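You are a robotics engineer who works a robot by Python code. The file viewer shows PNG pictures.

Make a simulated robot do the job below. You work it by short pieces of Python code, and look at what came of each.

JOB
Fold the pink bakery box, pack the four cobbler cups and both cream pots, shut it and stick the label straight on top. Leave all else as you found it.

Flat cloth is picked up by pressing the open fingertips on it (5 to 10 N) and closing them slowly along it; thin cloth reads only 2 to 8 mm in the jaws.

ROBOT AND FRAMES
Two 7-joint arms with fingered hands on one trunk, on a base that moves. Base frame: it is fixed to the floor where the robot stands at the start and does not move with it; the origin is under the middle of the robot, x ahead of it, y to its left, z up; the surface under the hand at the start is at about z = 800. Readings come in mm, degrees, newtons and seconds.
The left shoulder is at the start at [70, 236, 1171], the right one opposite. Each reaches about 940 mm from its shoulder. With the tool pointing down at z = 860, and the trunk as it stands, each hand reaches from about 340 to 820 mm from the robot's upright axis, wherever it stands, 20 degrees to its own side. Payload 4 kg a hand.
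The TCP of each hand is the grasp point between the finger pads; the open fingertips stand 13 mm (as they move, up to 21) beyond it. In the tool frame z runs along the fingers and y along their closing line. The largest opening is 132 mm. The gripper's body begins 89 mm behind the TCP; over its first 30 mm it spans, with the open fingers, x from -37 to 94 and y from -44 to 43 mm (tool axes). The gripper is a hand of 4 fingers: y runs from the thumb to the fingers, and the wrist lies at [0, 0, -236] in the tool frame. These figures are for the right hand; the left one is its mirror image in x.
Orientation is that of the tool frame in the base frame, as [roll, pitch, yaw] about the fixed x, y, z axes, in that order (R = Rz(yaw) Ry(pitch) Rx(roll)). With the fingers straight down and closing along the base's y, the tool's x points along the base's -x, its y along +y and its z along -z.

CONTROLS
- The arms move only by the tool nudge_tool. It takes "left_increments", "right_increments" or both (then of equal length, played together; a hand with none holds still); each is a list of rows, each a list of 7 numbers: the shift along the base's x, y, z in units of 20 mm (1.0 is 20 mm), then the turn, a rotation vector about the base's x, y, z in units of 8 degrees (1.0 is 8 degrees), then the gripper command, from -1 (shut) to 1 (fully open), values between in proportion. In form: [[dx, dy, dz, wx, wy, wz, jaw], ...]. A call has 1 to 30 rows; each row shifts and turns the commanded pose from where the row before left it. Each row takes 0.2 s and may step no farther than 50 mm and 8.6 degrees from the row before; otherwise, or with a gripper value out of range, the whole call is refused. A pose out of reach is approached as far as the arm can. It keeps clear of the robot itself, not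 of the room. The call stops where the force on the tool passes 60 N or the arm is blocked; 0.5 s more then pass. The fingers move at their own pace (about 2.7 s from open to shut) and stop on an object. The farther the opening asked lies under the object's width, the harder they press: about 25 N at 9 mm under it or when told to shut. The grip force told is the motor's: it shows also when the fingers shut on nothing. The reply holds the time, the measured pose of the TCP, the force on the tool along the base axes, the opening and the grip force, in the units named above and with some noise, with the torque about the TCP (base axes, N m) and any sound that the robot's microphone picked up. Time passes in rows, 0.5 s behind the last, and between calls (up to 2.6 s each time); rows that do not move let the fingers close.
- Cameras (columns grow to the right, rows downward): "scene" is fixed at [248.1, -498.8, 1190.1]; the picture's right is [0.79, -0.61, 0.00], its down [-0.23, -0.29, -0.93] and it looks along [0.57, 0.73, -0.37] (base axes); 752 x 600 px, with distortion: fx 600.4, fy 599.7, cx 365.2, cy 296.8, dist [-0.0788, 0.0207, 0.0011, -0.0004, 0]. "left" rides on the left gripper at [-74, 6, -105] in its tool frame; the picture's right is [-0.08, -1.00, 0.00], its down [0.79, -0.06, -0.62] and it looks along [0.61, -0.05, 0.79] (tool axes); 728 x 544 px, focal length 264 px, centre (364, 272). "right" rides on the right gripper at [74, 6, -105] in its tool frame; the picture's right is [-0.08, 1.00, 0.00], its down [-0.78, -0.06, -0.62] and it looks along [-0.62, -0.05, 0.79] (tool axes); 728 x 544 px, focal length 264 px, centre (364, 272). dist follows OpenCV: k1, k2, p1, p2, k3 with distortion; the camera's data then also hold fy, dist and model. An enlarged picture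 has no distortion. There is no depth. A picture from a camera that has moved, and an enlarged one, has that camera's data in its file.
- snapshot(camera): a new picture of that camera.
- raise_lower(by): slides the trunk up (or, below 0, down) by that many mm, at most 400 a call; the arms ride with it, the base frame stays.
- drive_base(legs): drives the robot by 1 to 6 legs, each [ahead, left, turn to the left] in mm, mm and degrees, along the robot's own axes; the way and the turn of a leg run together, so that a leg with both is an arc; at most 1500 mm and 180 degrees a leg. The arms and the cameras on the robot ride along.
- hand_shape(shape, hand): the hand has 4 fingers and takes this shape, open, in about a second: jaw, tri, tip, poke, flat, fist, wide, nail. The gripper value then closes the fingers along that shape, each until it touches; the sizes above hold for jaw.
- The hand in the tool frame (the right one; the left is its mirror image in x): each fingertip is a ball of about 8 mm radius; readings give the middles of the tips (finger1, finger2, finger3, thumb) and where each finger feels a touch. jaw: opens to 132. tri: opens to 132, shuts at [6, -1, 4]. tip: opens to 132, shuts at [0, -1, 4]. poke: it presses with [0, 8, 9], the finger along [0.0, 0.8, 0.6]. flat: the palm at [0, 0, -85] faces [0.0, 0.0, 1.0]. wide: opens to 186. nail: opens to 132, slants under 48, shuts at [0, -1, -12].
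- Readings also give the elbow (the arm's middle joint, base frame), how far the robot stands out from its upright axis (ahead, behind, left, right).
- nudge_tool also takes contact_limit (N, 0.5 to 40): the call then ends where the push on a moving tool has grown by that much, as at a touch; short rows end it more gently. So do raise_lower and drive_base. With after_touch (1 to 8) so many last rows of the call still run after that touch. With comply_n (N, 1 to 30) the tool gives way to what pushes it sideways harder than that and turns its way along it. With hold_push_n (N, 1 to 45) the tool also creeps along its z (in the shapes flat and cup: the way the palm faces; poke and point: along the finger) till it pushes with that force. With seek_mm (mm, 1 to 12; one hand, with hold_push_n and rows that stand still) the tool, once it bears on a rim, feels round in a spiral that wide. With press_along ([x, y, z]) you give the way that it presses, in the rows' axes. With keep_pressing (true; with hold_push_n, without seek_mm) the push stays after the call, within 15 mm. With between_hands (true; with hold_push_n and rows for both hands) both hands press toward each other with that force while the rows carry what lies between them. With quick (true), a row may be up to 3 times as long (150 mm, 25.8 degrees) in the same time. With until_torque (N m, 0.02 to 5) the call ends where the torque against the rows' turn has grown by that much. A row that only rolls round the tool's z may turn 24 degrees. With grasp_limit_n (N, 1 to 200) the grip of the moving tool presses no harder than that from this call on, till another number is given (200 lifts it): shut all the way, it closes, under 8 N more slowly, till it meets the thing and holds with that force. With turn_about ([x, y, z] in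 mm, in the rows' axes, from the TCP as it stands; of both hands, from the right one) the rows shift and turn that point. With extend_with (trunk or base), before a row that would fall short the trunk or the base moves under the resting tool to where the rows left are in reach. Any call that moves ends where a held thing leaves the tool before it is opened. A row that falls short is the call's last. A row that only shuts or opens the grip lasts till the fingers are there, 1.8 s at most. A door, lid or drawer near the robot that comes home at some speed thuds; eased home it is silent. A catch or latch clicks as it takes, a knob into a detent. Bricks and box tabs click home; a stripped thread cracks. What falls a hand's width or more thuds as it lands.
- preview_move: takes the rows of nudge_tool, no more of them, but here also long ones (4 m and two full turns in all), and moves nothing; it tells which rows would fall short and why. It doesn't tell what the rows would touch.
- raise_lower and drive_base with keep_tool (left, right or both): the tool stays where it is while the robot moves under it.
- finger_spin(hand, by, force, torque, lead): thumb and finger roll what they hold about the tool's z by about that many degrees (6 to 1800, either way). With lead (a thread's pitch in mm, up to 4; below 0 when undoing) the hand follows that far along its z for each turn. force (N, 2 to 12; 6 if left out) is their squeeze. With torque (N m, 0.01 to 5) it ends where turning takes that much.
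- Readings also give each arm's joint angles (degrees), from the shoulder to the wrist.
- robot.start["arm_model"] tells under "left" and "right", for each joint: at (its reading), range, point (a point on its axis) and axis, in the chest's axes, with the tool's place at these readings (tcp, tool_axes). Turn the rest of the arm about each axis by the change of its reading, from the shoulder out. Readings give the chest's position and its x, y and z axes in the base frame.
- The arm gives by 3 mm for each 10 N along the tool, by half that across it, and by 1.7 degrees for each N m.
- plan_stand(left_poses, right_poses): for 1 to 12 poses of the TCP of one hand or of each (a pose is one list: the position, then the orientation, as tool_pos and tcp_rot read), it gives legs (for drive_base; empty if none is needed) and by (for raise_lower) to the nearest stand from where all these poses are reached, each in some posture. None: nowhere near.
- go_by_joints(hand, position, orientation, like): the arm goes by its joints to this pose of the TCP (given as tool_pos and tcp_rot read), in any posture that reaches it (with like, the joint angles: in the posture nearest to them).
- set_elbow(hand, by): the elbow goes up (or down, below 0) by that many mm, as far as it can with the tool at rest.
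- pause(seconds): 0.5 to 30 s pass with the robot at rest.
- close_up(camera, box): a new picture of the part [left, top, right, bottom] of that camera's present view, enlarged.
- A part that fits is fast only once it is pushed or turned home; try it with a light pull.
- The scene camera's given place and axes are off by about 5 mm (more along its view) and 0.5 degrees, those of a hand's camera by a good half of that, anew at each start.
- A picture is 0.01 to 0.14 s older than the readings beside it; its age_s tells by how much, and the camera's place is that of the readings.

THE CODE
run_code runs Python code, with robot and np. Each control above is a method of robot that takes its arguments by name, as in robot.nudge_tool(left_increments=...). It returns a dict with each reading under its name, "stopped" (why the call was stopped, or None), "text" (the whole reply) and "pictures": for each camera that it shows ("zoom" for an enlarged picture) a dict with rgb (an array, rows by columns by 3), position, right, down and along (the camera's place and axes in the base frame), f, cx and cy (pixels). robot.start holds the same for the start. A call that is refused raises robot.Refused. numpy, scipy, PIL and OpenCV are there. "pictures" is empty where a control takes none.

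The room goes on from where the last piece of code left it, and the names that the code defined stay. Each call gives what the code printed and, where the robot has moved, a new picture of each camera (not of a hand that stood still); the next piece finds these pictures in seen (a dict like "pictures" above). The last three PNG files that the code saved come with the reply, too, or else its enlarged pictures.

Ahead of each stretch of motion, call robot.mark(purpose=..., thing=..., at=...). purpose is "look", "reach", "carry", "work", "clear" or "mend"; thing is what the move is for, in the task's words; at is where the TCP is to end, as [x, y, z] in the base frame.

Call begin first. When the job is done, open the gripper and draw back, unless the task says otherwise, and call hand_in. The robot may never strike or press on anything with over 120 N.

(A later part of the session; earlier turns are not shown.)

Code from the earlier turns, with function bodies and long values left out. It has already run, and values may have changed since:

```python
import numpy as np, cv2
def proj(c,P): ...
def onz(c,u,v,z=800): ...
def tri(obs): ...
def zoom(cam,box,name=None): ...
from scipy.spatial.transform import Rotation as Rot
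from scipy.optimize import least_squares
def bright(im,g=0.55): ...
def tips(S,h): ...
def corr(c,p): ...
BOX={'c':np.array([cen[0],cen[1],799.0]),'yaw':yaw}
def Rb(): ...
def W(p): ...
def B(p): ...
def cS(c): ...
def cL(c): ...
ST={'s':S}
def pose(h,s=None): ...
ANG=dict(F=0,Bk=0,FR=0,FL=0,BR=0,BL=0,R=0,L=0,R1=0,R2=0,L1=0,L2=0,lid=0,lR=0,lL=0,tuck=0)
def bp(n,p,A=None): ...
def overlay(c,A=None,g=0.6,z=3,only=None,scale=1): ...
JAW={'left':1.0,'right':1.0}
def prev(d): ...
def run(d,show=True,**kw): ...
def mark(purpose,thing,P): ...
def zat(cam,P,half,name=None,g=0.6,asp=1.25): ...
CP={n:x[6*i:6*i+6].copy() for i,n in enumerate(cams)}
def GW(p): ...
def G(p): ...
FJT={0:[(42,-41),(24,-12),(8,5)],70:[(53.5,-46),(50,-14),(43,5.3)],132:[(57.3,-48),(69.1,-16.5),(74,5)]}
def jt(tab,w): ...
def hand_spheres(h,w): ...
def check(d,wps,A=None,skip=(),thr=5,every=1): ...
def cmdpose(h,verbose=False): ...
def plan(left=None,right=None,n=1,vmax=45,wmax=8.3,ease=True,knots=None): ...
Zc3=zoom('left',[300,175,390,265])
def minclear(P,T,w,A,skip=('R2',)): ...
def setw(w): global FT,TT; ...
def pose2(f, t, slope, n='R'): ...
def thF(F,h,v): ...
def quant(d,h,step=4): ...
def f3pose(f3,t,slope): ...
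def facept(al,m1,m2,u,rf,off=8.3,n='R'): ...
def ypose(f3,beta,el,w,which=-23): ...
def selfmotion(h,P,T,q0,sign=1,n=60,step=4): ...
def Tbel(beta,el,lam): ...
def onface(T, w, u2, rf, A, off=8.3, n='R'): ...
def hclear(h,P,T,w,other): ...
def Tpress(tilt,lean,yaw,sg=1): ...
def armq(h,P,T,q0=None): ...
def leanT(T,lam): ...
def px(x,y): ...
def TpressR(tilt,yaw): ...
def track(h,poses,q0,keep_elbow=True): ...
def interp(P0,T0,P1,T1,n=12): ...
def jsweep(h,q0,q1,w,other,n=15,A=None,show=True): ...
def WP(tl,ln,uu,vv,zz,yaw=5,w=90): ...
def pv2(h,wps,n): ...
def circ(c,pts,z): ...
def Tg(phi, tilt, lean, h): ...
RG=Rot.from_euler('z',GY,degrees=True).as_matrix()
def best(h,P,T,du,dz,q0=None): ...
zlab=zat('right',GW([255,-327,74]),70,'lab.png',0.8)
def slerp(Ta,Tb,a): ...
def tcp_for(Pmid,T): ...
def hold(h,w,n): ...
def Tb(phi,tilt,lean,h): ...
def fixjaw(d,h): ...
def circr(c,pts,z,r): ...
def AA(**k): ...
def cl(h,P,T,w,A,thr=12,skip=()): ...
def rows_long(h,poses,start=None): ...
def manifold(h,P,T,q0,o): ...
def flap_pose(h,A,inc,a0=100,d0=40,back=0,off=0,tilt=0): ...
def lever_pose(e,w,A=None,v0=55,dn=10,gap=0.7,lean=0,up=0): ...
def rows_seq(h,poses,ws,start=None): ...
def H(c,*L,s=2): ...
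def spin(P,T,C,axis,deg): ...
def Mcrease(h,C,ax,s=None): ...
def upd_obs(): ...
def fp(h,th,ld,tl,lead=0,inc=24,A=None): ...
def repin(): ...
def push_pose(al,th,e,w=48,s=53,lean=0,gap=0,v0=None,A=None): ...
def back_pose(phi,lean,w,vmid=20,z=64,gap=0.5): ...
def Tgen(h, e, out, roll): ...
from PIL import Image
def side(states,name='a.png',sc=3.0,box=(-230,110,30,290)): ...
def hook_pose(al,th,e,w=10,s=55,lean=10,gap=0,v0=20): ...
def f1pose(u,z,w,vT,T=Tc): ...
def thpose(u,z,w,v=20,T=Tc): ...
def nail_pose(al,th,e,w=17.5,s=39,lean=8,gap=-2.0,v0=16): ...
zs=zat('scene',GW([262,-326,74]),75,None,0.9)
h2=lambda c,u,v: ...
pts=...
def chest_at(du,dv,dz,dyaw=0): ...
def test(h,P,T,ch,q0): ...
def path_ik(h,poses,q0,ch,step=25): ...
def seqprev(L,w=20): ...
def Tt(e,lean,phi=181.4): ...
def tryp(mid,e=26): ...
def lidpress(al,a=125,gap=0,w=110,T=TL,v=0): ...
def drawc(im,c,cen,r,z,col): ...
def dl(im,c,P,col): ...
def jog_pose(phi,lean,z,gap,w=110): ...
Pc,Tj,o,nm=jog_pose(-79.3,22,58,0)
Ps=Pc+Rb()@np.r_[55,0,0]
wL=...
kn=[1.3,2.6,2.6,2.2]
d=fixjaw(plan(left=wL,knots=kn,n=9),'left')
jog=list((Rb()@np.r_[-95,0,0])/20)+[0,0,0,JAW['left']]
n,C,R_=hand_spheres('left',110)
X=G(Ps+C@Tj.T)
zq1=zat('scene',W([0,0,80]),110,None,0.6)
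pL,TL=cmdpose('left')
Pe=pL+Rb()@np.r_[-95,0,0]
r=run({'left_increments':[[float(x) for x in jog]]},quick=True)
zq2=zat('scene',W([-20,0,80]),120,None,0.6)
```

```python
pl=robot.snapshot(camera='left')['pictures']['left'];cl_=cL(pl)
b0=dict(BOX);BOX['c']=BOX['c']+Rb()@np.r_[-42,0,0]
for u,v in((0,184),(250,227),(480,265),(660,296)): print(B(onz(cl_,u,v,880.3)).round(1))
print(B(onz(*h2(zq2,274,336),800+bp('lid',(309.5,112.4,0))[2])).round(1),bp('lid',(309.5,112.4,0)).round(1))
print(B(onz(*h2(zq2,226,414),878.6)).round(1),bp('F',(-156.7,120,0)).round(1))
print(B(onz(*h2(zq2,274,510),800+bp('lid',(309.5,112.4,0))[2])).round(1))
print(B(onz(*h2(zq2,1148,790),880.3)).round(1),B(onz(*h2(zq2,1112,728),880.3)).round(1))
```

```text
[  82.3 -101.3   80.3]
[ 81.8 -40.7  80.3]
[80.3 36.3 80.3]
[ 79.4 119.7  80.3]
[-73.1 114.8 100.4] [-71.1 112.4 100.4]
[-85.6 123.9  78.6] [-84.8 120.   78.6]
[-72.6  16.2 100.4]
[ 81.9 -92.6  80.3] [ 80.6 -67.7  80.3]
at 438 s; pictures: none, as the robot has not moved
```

```python
BOX['c']=BOX['c']+Rb()@np.r_[-1,2,0];BOX['yaw']+=0.4;ANG['lid']=180-ANG['Bk']-7.6
pL,TL=cmdpose('left');print(B(pL))
Tl=Tb(180,-10,0,'left');print((Rb().T@Tl).round(2))
def fpress(u,v,z,T=Tl,w=20): return W([u,v,z])-T@np.r_[0,jt(FJT,w)[2]+[1,9]]
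zl_=bp('lid',(157+128,0,0))[2];print(zl_)
Pp=fpress(-46,0,zl_+3)
wL=[(pL+Rb()@np.r_[8,0,22],TL,110),(W([104,1,128]),slerp(TL,Tl,0.15),90),(W([30,1,142]),slerp(TL,Tl,0.62),45),(Pp+[0,0,12],Tl,20),(Pp,Tl,20)]
kn=[1.6,2.2,5.5,4.6,1.4]
d=quant(plan(left=wL,knots=kn,n=14),'left');check(d,{'left':wL,'knots':kn},A=ANG,thr=10);prev(d)
print(armq('left',Pp,Tl)[1])
```

```text
[113.9  -2.2  65.9]
[[-0.  -1.   0.2]
 [-1.   0.  -0. ]
 [ 0.  -0.2 -1. ]]
97.91120576986091
0 {'left': {'Bk': (7.4, 'f1mid'), 'lid': (8.5, 'f1mid')}}
16 {'left': {'lid': (7.4, 'f1tip')}}
17 {'left': {'lid': (3.6, 'f1tip')}}
18 rows: every row is in reach
left fingertips at the last pose, as now bent (base frame): [[521.0, 120.0, 902.0], [511.0, 100.0, 902.0], [500.0, 79.0, 902.0], [622.0, 43.0, 927.0]]
q [  99   15 -114  109  -67   -8   -3] err 0 0 margin 17 elbow G [-122.  260.  537.] wrist G [-97.   0. 429.]
at 438 s; pictures: scene
```

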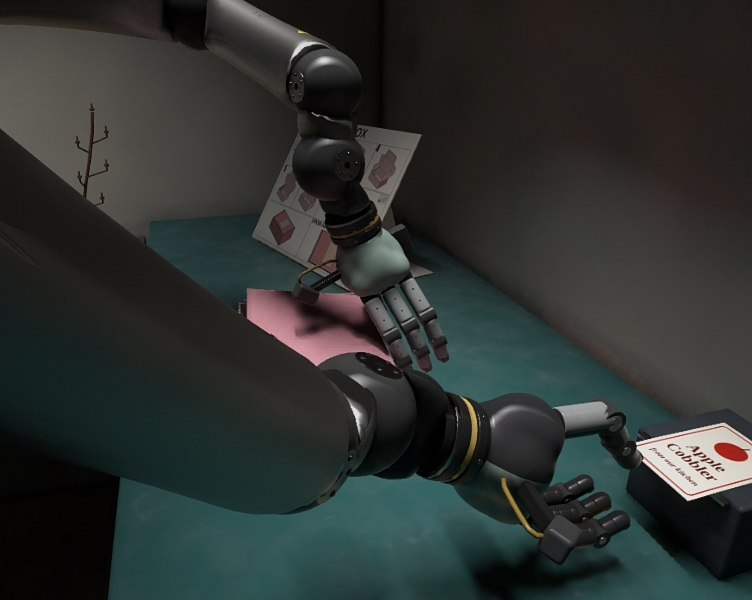

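```python
mark('reach','lid of the box',Pp)
r=run(d)
if not r['stopped']:
    LL=[(Pp+Rb()@np.r_[-min(1.5,dz*0.08),0,-dz],Tl) for dz in(4,9,14,18,21,23.5,25.5)]
    d=fixjaw({'left_increments':rows_seq('left',LL,[20]*len(LL))},'left')
    mark('work','lid of the box',LL[-2][0])
    r=run(d,contact_limit=9)
print(r['text'][:500])
zq2=zat('scene',W([0,0,80]),120,None,0.6)
Image.fromarray(overlay(zq2,AA(lid=90),scale=2,only=('lid','F'),z=0)).save('a.png')
```

```text
t 442.7 stopped: None
left B [-30.6   0.4 119.5] z [0.18, 0.0, -0.98] y [-0.98, -0.0, -0.18] F [ 0.4 -0.4  0. ] w 20.9 g 0.1 q [99, 16, -112, 110, -68, -9, -2]
right B [ 210.7 -307.2   76. ] z [0.89, 0.1, -0.44] y [-0.43, -0.04, -0.9] F [ 0.1  0.2 -0.2] w 25.2 g 0.1 q [71, 53, -120, 96, 23, -41, -88]
t 444.6 stopped: None
left B [-31.    0.4  93.2] z [0.17, 0.0, -0.99] y [-0.99, -0.0, -0.17] F [-1.   0.2  4.3] w 20.4 g 0.0 q [96, 15, -114, 108, -66, -11, -3]
right B [ 211.4 -307.2   76.2] z [0.89, 0.1, -0.44] y [-0.43, -0.04, -0.9] F [ 0.6 -0.1  0.2] w 25.2 g 0.1 q [71, 53, -120, 96, 23, -41, -88]
    left_touch: [-, [1.1, 15.9, 13.4], [23.8, 16.1, 13.8], -]
clock: 444.6
left_tool_pos: [564.0, 73.2, 893.2]
left_tcp_rot: [-170.3, 0.1, -116.9]
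left_wrist_force: [-0.8, 0.6, 4.3]
left_torque: [-0.03, 0.12, -0.02]
left_gripper_width: 20.4
left_gripper_force: 0.0
left_shape: jaw
left_fingertips: [[-23.3, 17.7, 4.6], [-0.1, 17.9, 5.6], [22.8, 16.9, 5.5], [0.1, -19.8, 3.0]]
left_touch: [-, [1.1, 15.9, 13.4], [23.8, 16.1, 13.8], -]
left_joint angles: [96.2, 14.9, -114.0, 107.9, -66.4, -10.8, -3.4]
left_elbow: [604.5, 340.1, 1318.2]
right_tool_pos: [640.1, -3
at 445 s; pictures: scene, left, a.png
```

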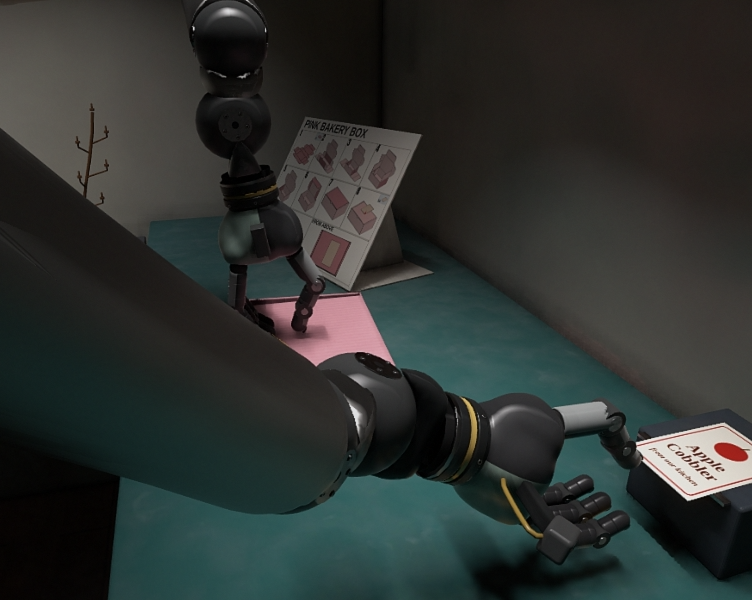

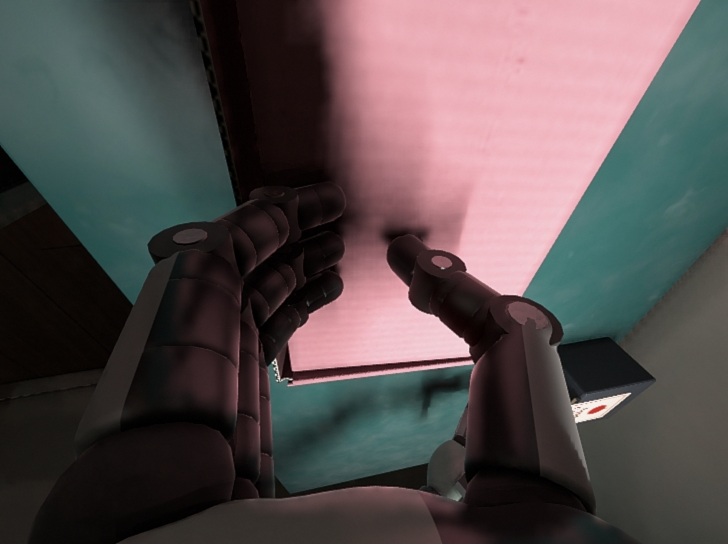

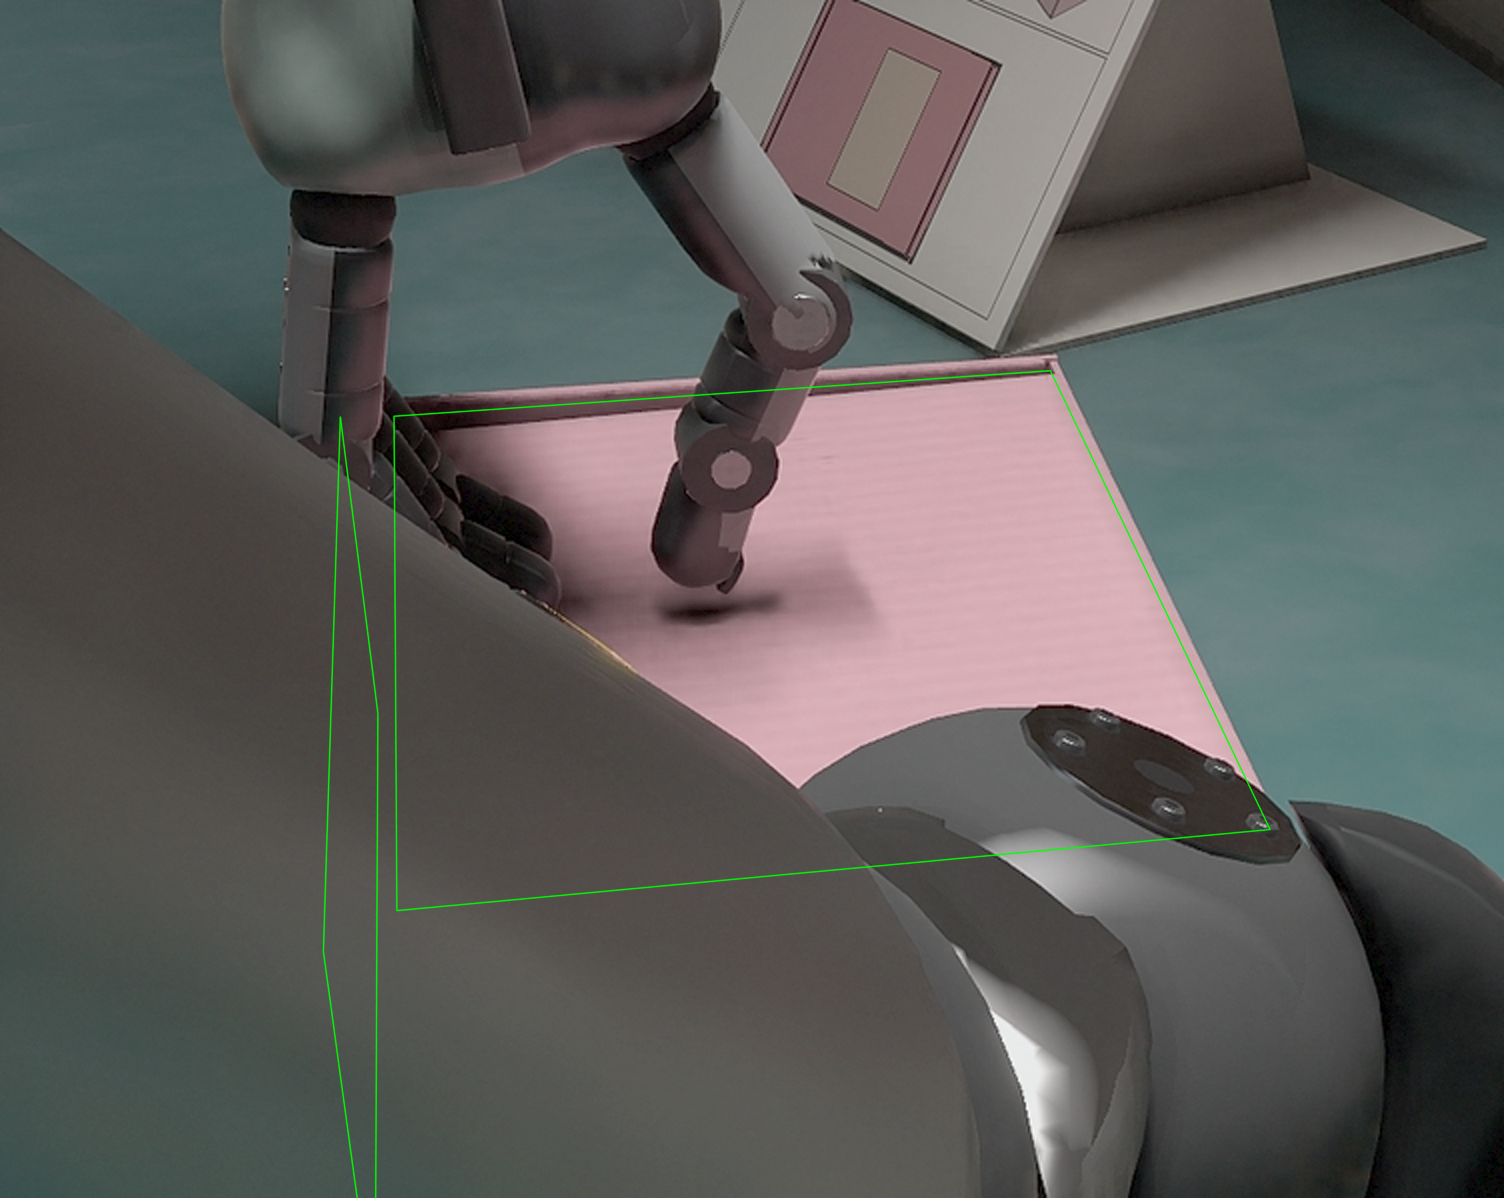

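```python
ANG['lid']=180-ANG['Bk']+1.5;ANG['tuck']=86
zr=zat('right',GW([225,-328,70]),60,None,0.7)
im=cv2.resize(bright(zr['rgb'],0.7),None,fx=2,fy=2,interpolation=cv2.INTER_CUBIC).copy()
LAB=np.array([[200,-291.3,75.5],[202.1,-366.2,75.5],[315.6,-363.8,75.5],[313.5,-288.9,75.5]])
def poly(im,c,P,col=(0,255,0),k=2):
    uv=(proj(c,np.array(P))+.5)*k-.5;cv2.polylines(im,[np.round(uv*8).astype(np.int32)],True,col,1,cv2.LINE_AA,3)
poly(im,zr,GW(LAB));poly(im,zr,GW([[223.1,-279.6,75.3],[225.9,-377.2,75.3]]),(255,255,0))
tp=tips(ST['s'],'right')
for q in tp:
    uv=(proj(zr,q)[0]+.5)*2-.5;rr=8*zr['f']/((q-zr['position'])@zr['along'])*2;cv2.circle(im,tuple(int(x) for x in uv),int(rr),(0,200,255),1,cv2.LINE_AA)
Image.fromarray(im).save('a.png');print(G(tp).round(1),G(pose('right')[0]),G(cmdpose('right')[0]))
pl=robot.snapshot(camera='left')['pictures']['left'];cl_=cL(pl)
Image.fromarray(overlay(cl_,ANG,scale=2,only=('lid','F','R1','L1'),z=0)).save('b.png')
```

```text
[[ 157.1 -352.3   55.2]
 [ 156.5 -330.    55.4]
 [ 156.5 -306.8   55.9]
 [ 174.9 -329.4   95. ]] [ 161.4 -329.7   76.2] [ 159.9 -328.4   75.6]
at 445 s; pictures: scene, a.png, b.png
```

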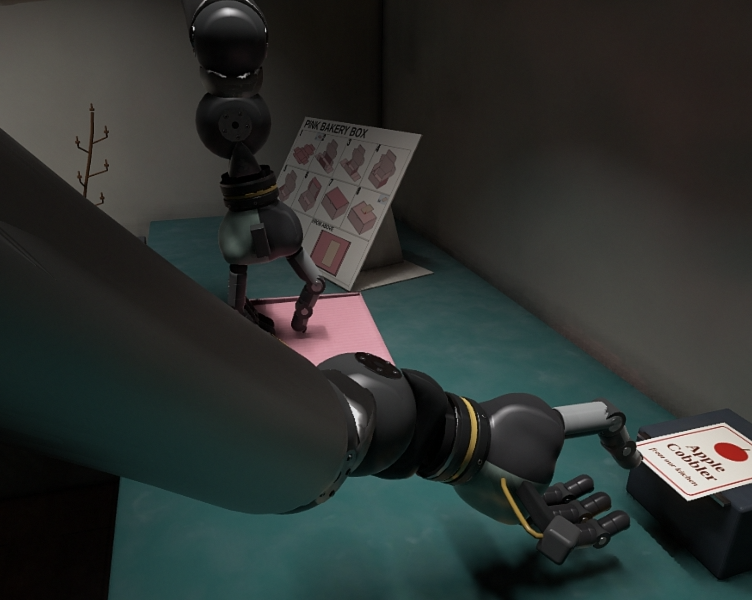

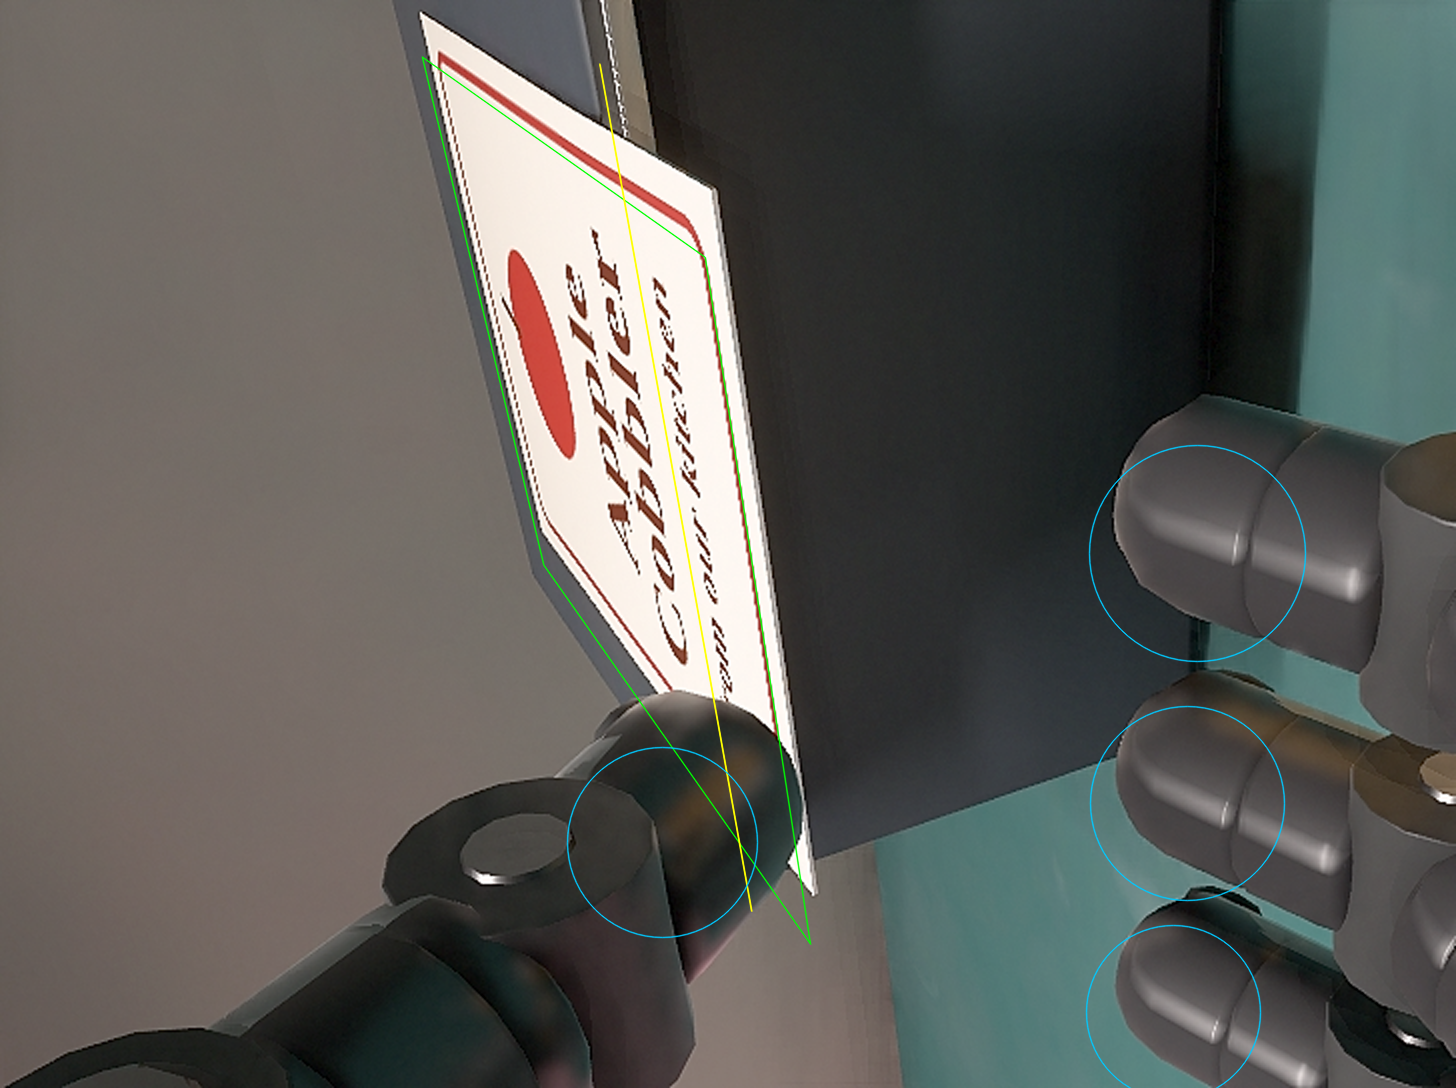

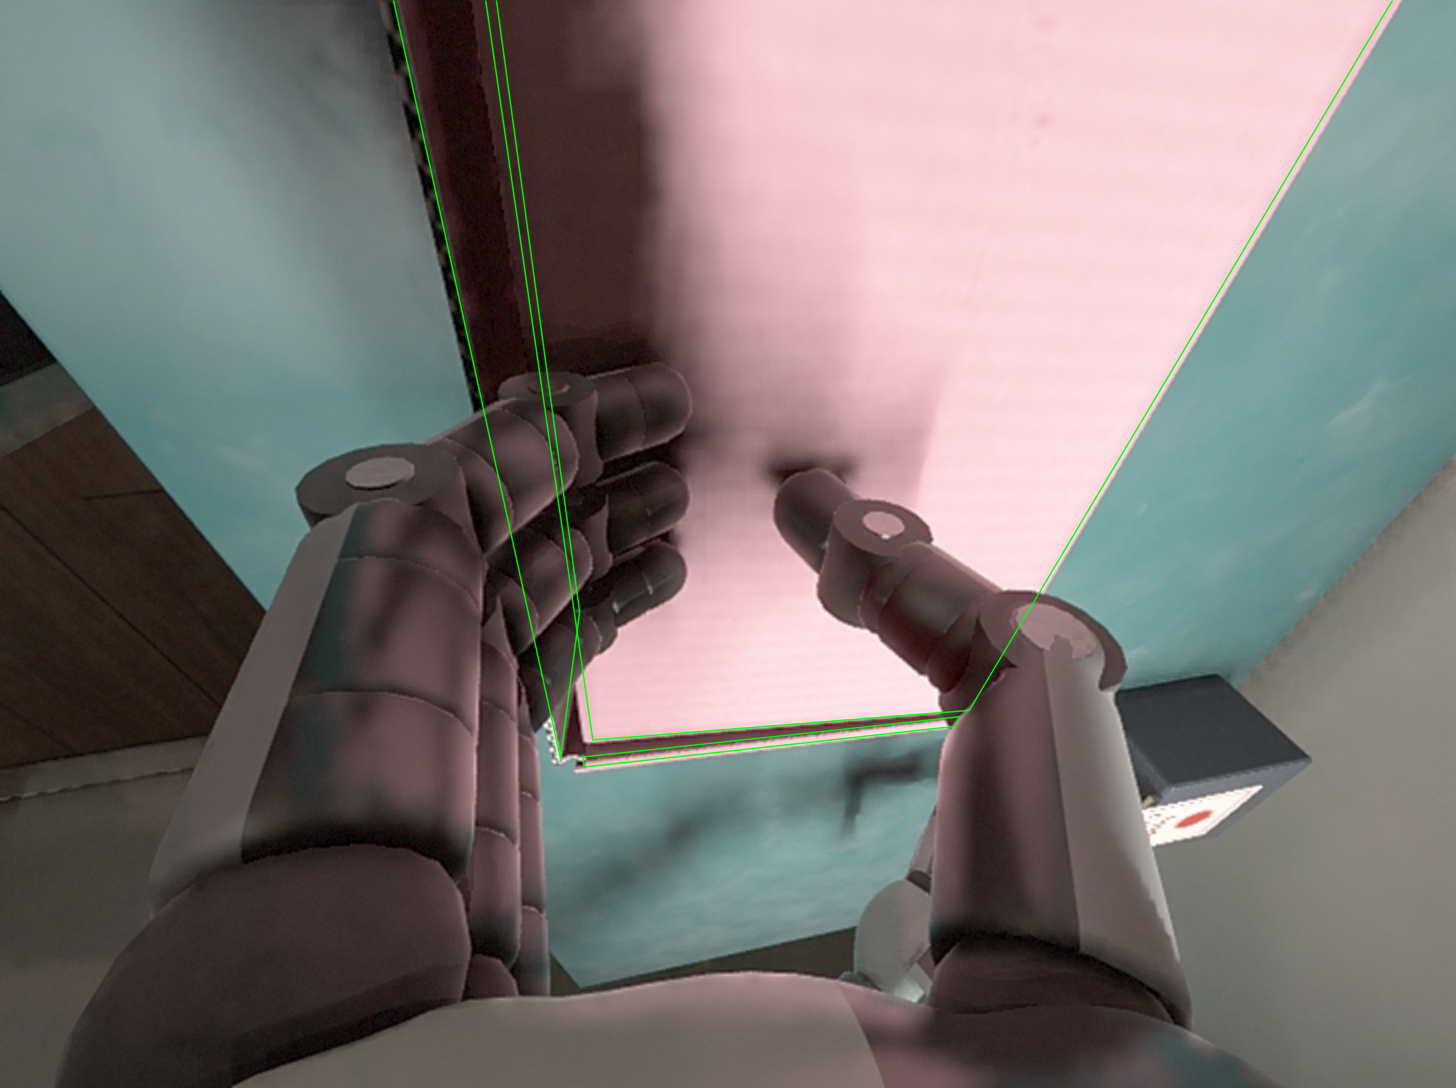

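```python
zr2_=dict(zr)
ob={'FL':(815,893),'FR':(714,190),'BL':(543,532),'BR':(421,12)}
for k,uv in ob.items():
    print(k,'right on z75.5',G(onz(*h2(zr,*uv),875.5)).round(1),end=' ')
    if k in pts:
        p,e=tri([h2(zs,*pts[k][0]),h2(zr,*uv)]);print('with scene',G(p).round(1),e,end=' ')
        p,e=tri([h2(zlab,*pts[k][1]),h2(zr,*uv)]);print('with zlab',G(p).round(1),e,end='')
    print()
# fit a 75 x 113.5 horizontal rectangle to the right picture alone
def f(x):
    R=Rot.from_euler('z',x[3],degrees=True).as_matrix();Q=np.array([[0,37.5,0],[0,-37.5,0],[113.5,37.5,0],[113.5,-37.5,0]])@R.T+x[:3]
    return (proj(zr,GW(Q))*2+.5-np.array([ob[k] for k in('FL','FR','BL','BR')])).ravel()
s_=least_squares(f,[201,-328.7,75.5,1.3]);print(s_.x.round(1),s_.fun.round(0))
# scene view of the finger tips as a check of the arm's place
pS=robot.snapshot(camera='scene')['pictures']['scene']
zz=zat('scene',GW([185,-335,72]),50,None,0.6);im=cv2.resize(bright(zz['rgb'],0.6),None,fx=2,fy=2,interpolation=cv2.INTER_CUBIC).copy()
for q in tp:
    uv=(proj(zz,q)[0]+.5)*2-.5;rr=8*zz['f']/((q-zz['position'])@zz['along'])*2;cv2.circle(im,tuple(int(x) for x in uv),int(rr),(0,200,255),1,cv2.LINE_AA)
poly(im,zz,GW(LAB));Image.fromarray(im).save('a.png')
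```

```text
FL right on z75.5 [ 195.7 -301.6   75.5] with scene [ 202.7 -292.3   73.6] [np.float64(2.9), np.float64(2.9)] with zlab [ 210.6 -288.8   70. ] [np.float64(0.6), np.float64(0.6)]
FR right on z75.5 [ 197.1 -372.7   75.5] with scene [ 199.3 -370.3   76.4] [np.float64(2.4), np.float64(2.4)] with zlab [ 213.2 -367.4   69.4] [np.float64(1.1), np.float64(1.1)]
BL right on z75.5 [ 306.9 -297.4   75.5] with scene [ 312.2 -292.6   75.8] [np.float64(2.6), np.float64(2.6)] with zlab [ 328.4 -286.7   70.9] [np.float64(1.1), np.float64(1.1)]
BR right on z75.5 [ 308.4 -370.1   75.5] 
[ 203.  -333.4   73.5    1.1] [-1.  2. -2. -1.  2. -2.  3.  0.]
at 445 s; pictures: a.png
```

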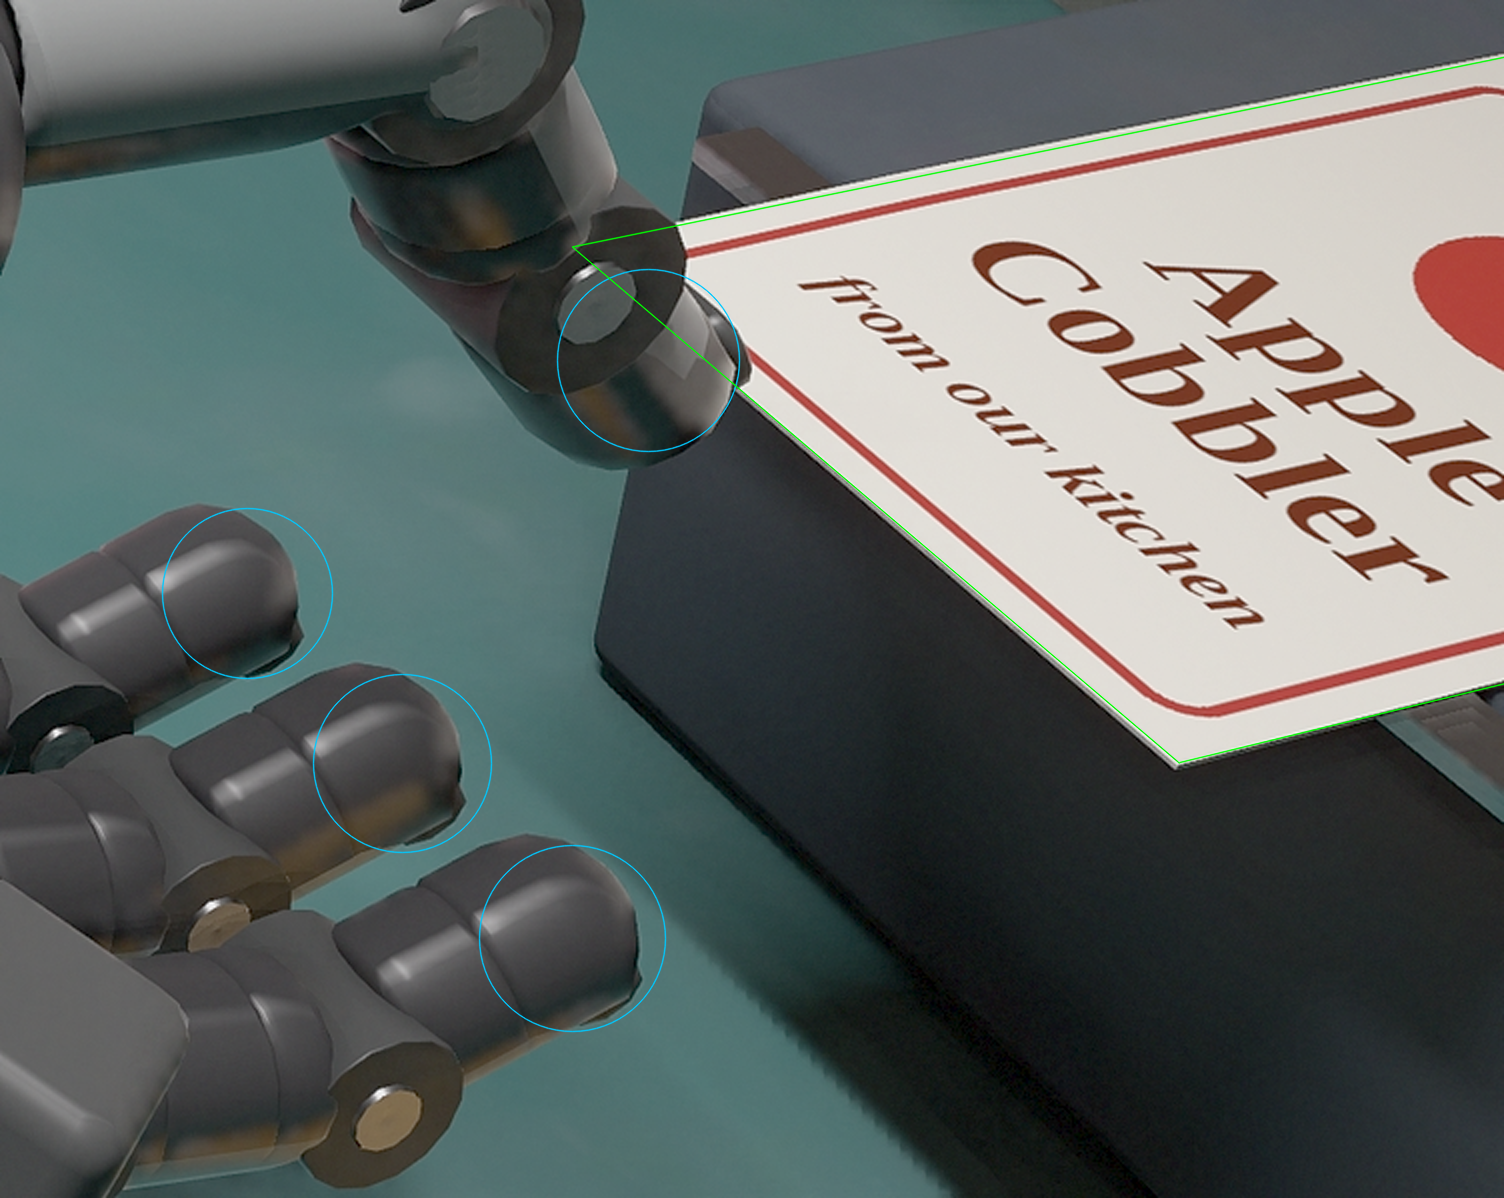

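```python
c=cS(pS)
zk=corr(zoom('scene',[298,222,368,284]),CP['scene'])
Image.fromarray(cv2.resize(bright(zk['rgb'],0.7),None,fx=2,fy=2,interpolation=cv2.INTER_CUBIC)).save('a.png')
Image.fromarray(cv2.resize(bright(Zc3['rgb'],0.7),None,fx=2,fy=2,interpolation=cv2.INTER_CUBIC)).save('b.png')
```

```text
at 445 s; pictures: a.png, b.png
```

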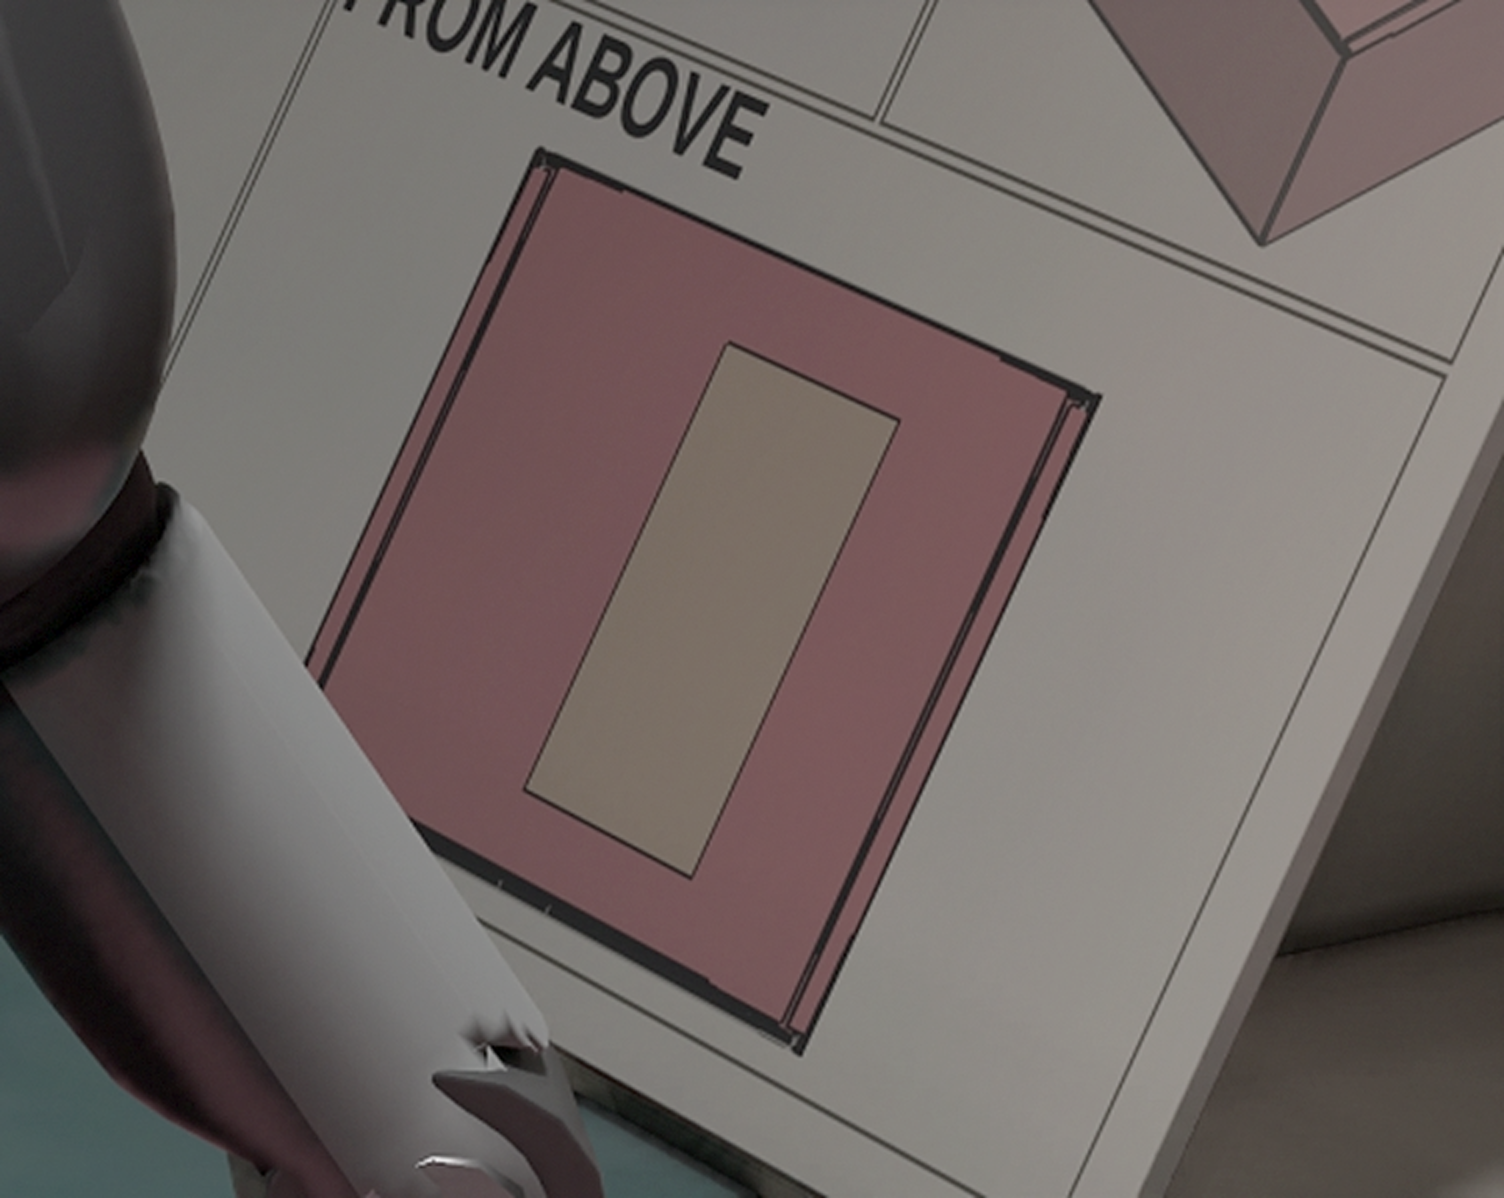

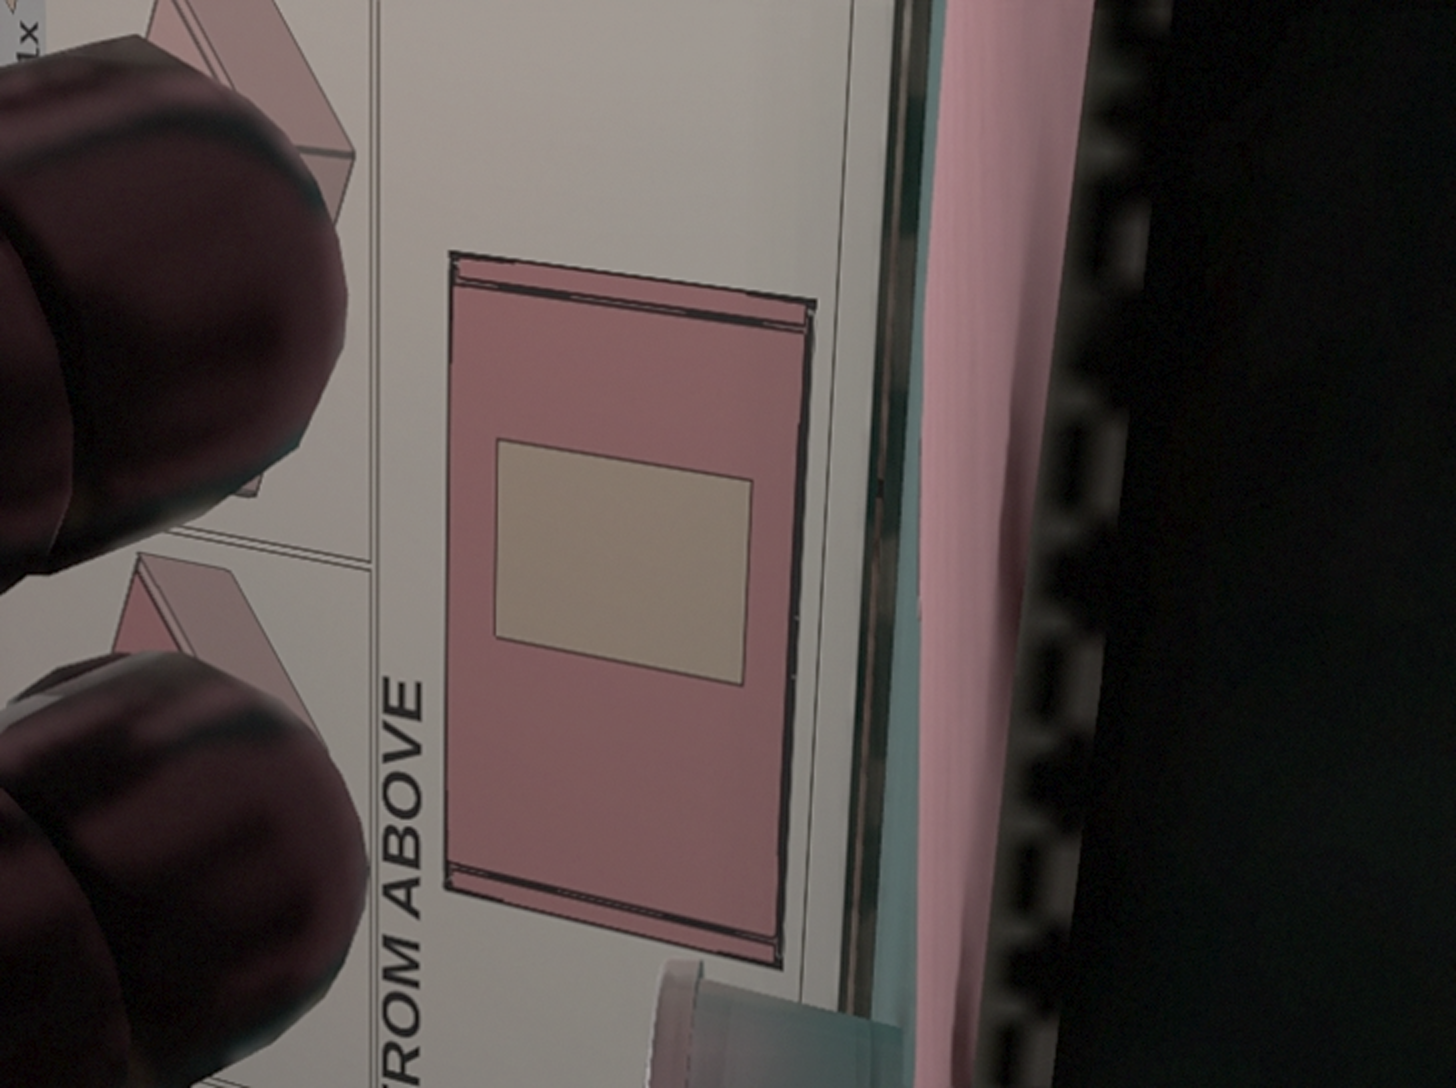

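```python
Hh=cv2.getPerspectiveTransform(np.float32([[449,251],[817,299],[782,968],[445,889]]),np.float32([[82,-124.5],[-80,-124.5],[-80,124.5],[82,124.5]]))
q=cv2.perspectiveTransform(np.float32([[[497,439],[752,480],[743,686],[495,636]]]),Hh)[0];print(q.round(1),q.mean(0))
LV=float(q.mean(0)[1]);LU=float(q.mean(0)[0])
Tp=Tt(26,0,181.2);Pg=GW([212.7,-330,75.3])
pR_,TR_=cmdpose('right');pL,TL=cmdpose('left')
Pw=fpress(62,LV+4,128)
wL=[(pL+[0,0,22],TL,20),(Pw,Tl,20)];wR=[(pR_+(Pg-pR_)*0.5,Tp,26),(Pg,Tp,26)]
d=plan(left=wL,right=wR,knots=[1,1.6],n=6);fixjaw(d,'left');fixjaw(d,'right');prev(d)
mark('reach','label',Pg)
r=run(d)
zr=zat('right',GW([215,-330,75]),45,'z1.png',0.7)
zz=zat('scene',GW([205,-335,72]),45,'z2.png',0.6)
print(G(tips(ST['s'],'right')).round(1))
```

```text
[[ 58.7 -58.3]
 [-56.3 -58.2]
 [-56.5  18.1]
 [ 58.5  17.1]] [  1.1 -20.3]
7 rows: every row is in reach
left fingertips at the last pose, as now bent (base frame): [[650.0, 37.0, 937.0], [639.0, 16.0, 937.0], [630.0, -5.0, 937.0], [671.0, 0.0, 945.0]]
right fingertips at the last pose, as now bent (base frame): [[675.0, -350.0, 854.0], [683.0, -329.0, 854.0], [691.0, -307.0, 854.0], [700.0, -336.0, 894.0]]
t 446.6 stopped: None
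left B [ 79.3 -16.4 143.5] z [0.18, 0.0, -0.98] y [-0.98, 0.01, -0.18] F [ 0.4 -0.2 -0.2] w 21.0 g 0.1 q [100, 9, -112, 85, -67, 2, -18]
right B [ 262.4 -304.3   75.8] z [0.89, 0.09, -0.44] y [-0.44, -0.04, -0.9] F [ 0.1 -0.  -0.4] w 25.2 g 0.0 q [71, 48, -116, 86, 16, -37, -83]
[[ 208.1 -353.8   55. ]
 [ 207.6 -331.5   55. ]
 [ 207.9 -308.3   55.4]
 [ 226.1 -330.9   94.5]]
at 447 s; pictures: scene, right, left, z1.png, z2.png
```

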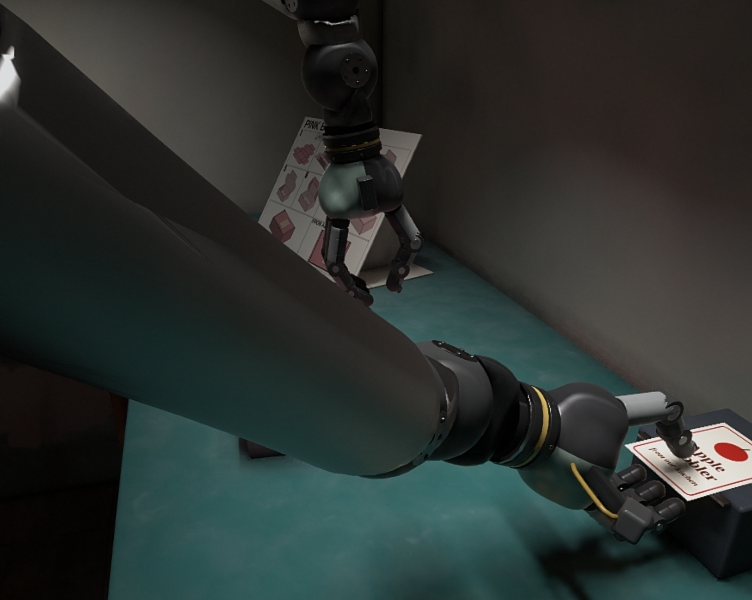

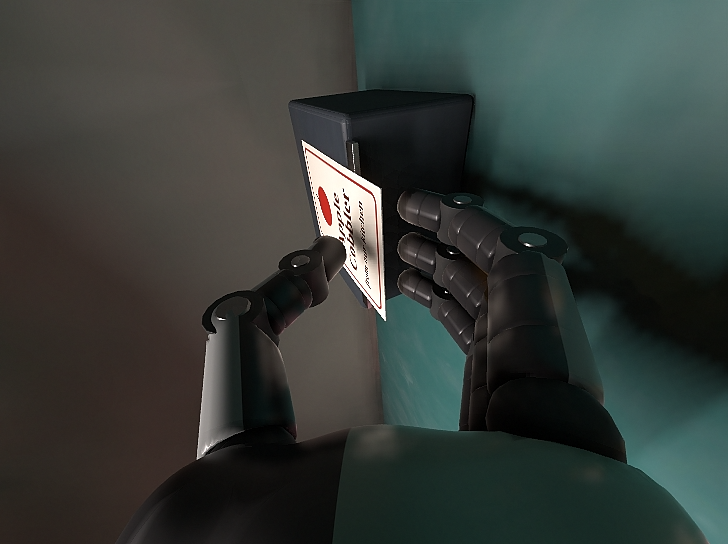

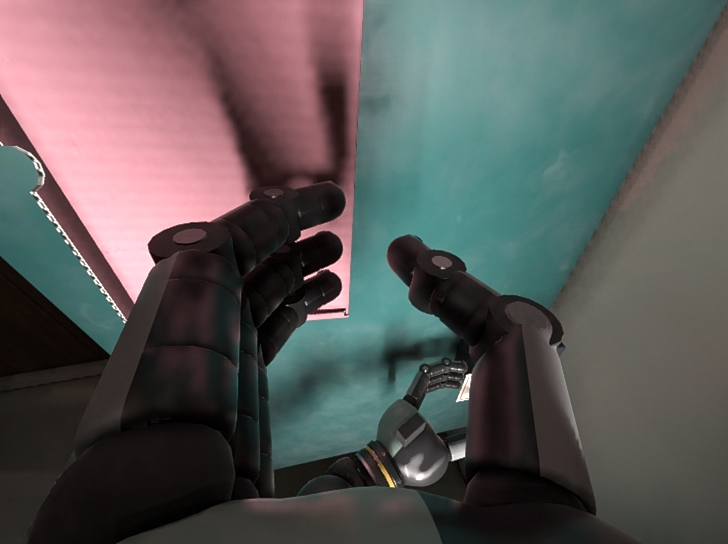

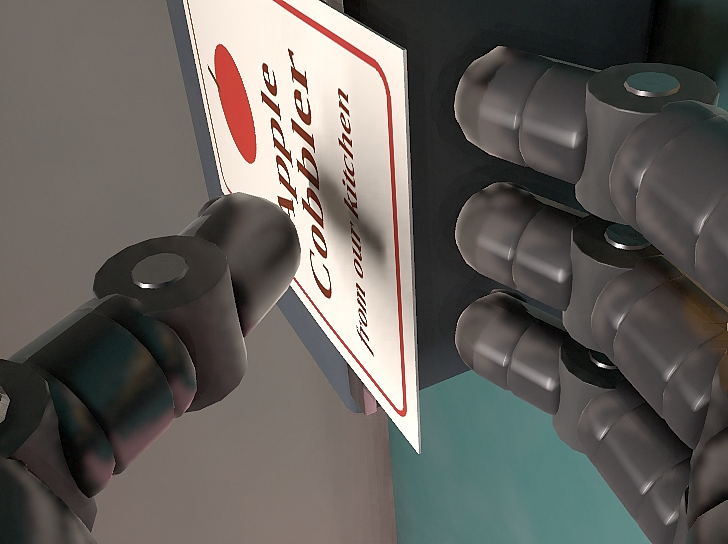

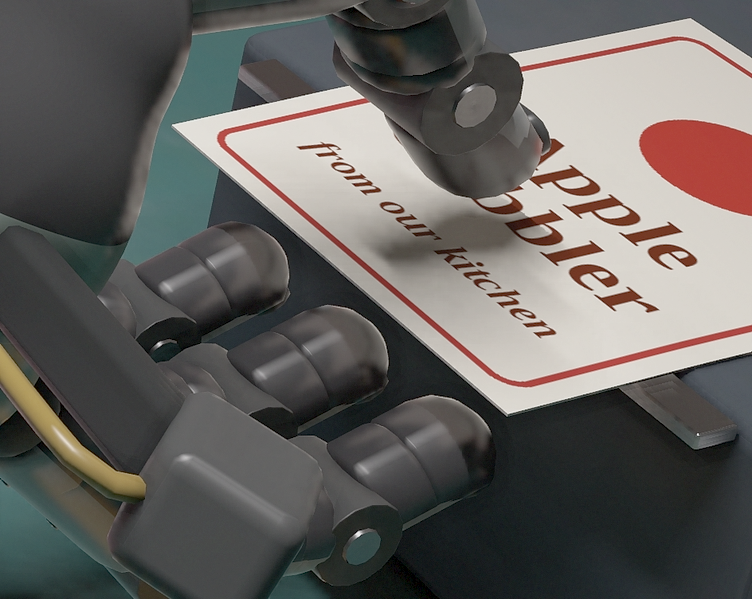

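```python
pR_,TR_=cmdpose('right')
dv=RG@np.r_[2,0.5,-0.3]/20
R=[[*map(float,dv),0,0,0,-1.0],[0,0,0,0,0,0,-1.0]]
mark('reach','label',pR_+dv*20)
r=run({'right_increments':R},grasp_limit_n=12)
print(r['text'][r['text'].find('right_tool_pos'):][:600])
zr=zat('right',GW([230,-330,75]),60,'z1.png',0.7)
zz=zat('scene',GW([235,-335,72]),60,'z2.png',0.6)
```

```text
t 447.5 stopped: None
left B [ 79.2 -17.7 143.8] z [0.18, 0.0, -0.98] y [-0.98, 0.01, -0.18] F [ 0.5 -0.1  0.5] w 21.0 g 0.0 q [100, 8, -112, 85, -67, 2, -18]
right B [ 264.7 -302.8   74.9] z [0.89, 0.09, -0.44] y [-0.44, -0.04, -0.9] F [0.9 1.  0.5] w 5.2 g 0.0 q [71, 48, -116, 86, 16, -37, -83]
    right_touch: [-, -, -, [-0.2, -5.2, 7.8]]
right_tool_pos: [689.6, -331.3, 874.9]
right_tcp_rot: [-116.0, 0.1, -111.4]
right_wrist_force: [1.3, 0.5, 0.5]
right_torque: [-0.01, -0.03, 0.02]
right_gripper_width: 5.2
right_gripper_force: 0.0
right_shape: jaw
right_fingertips: [[22.6, 10.4, 4.9], [-0.7, 11.9, 5.2], [-23.7, 11.9, 4.6], [-0.6, -12.5, 4.1]]
right_touch: [-, -, -, [-0.2, -5.2, 7.8]]
right_joint angles: [71.1, 47.6, -115.6, 85.8, 15.5, -37.3, -82.6]
right_elbow: [212.9, -333.2, 1198.1]
right joints allow a turn about the tool's z of: [360.0, -110.0]
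trunk travel left (down, up): [-773.0, 167.0]
robot x, y, heading: [110.3, 219.
at 447 s; pictures: scene, right, z1.png, z2.png
```

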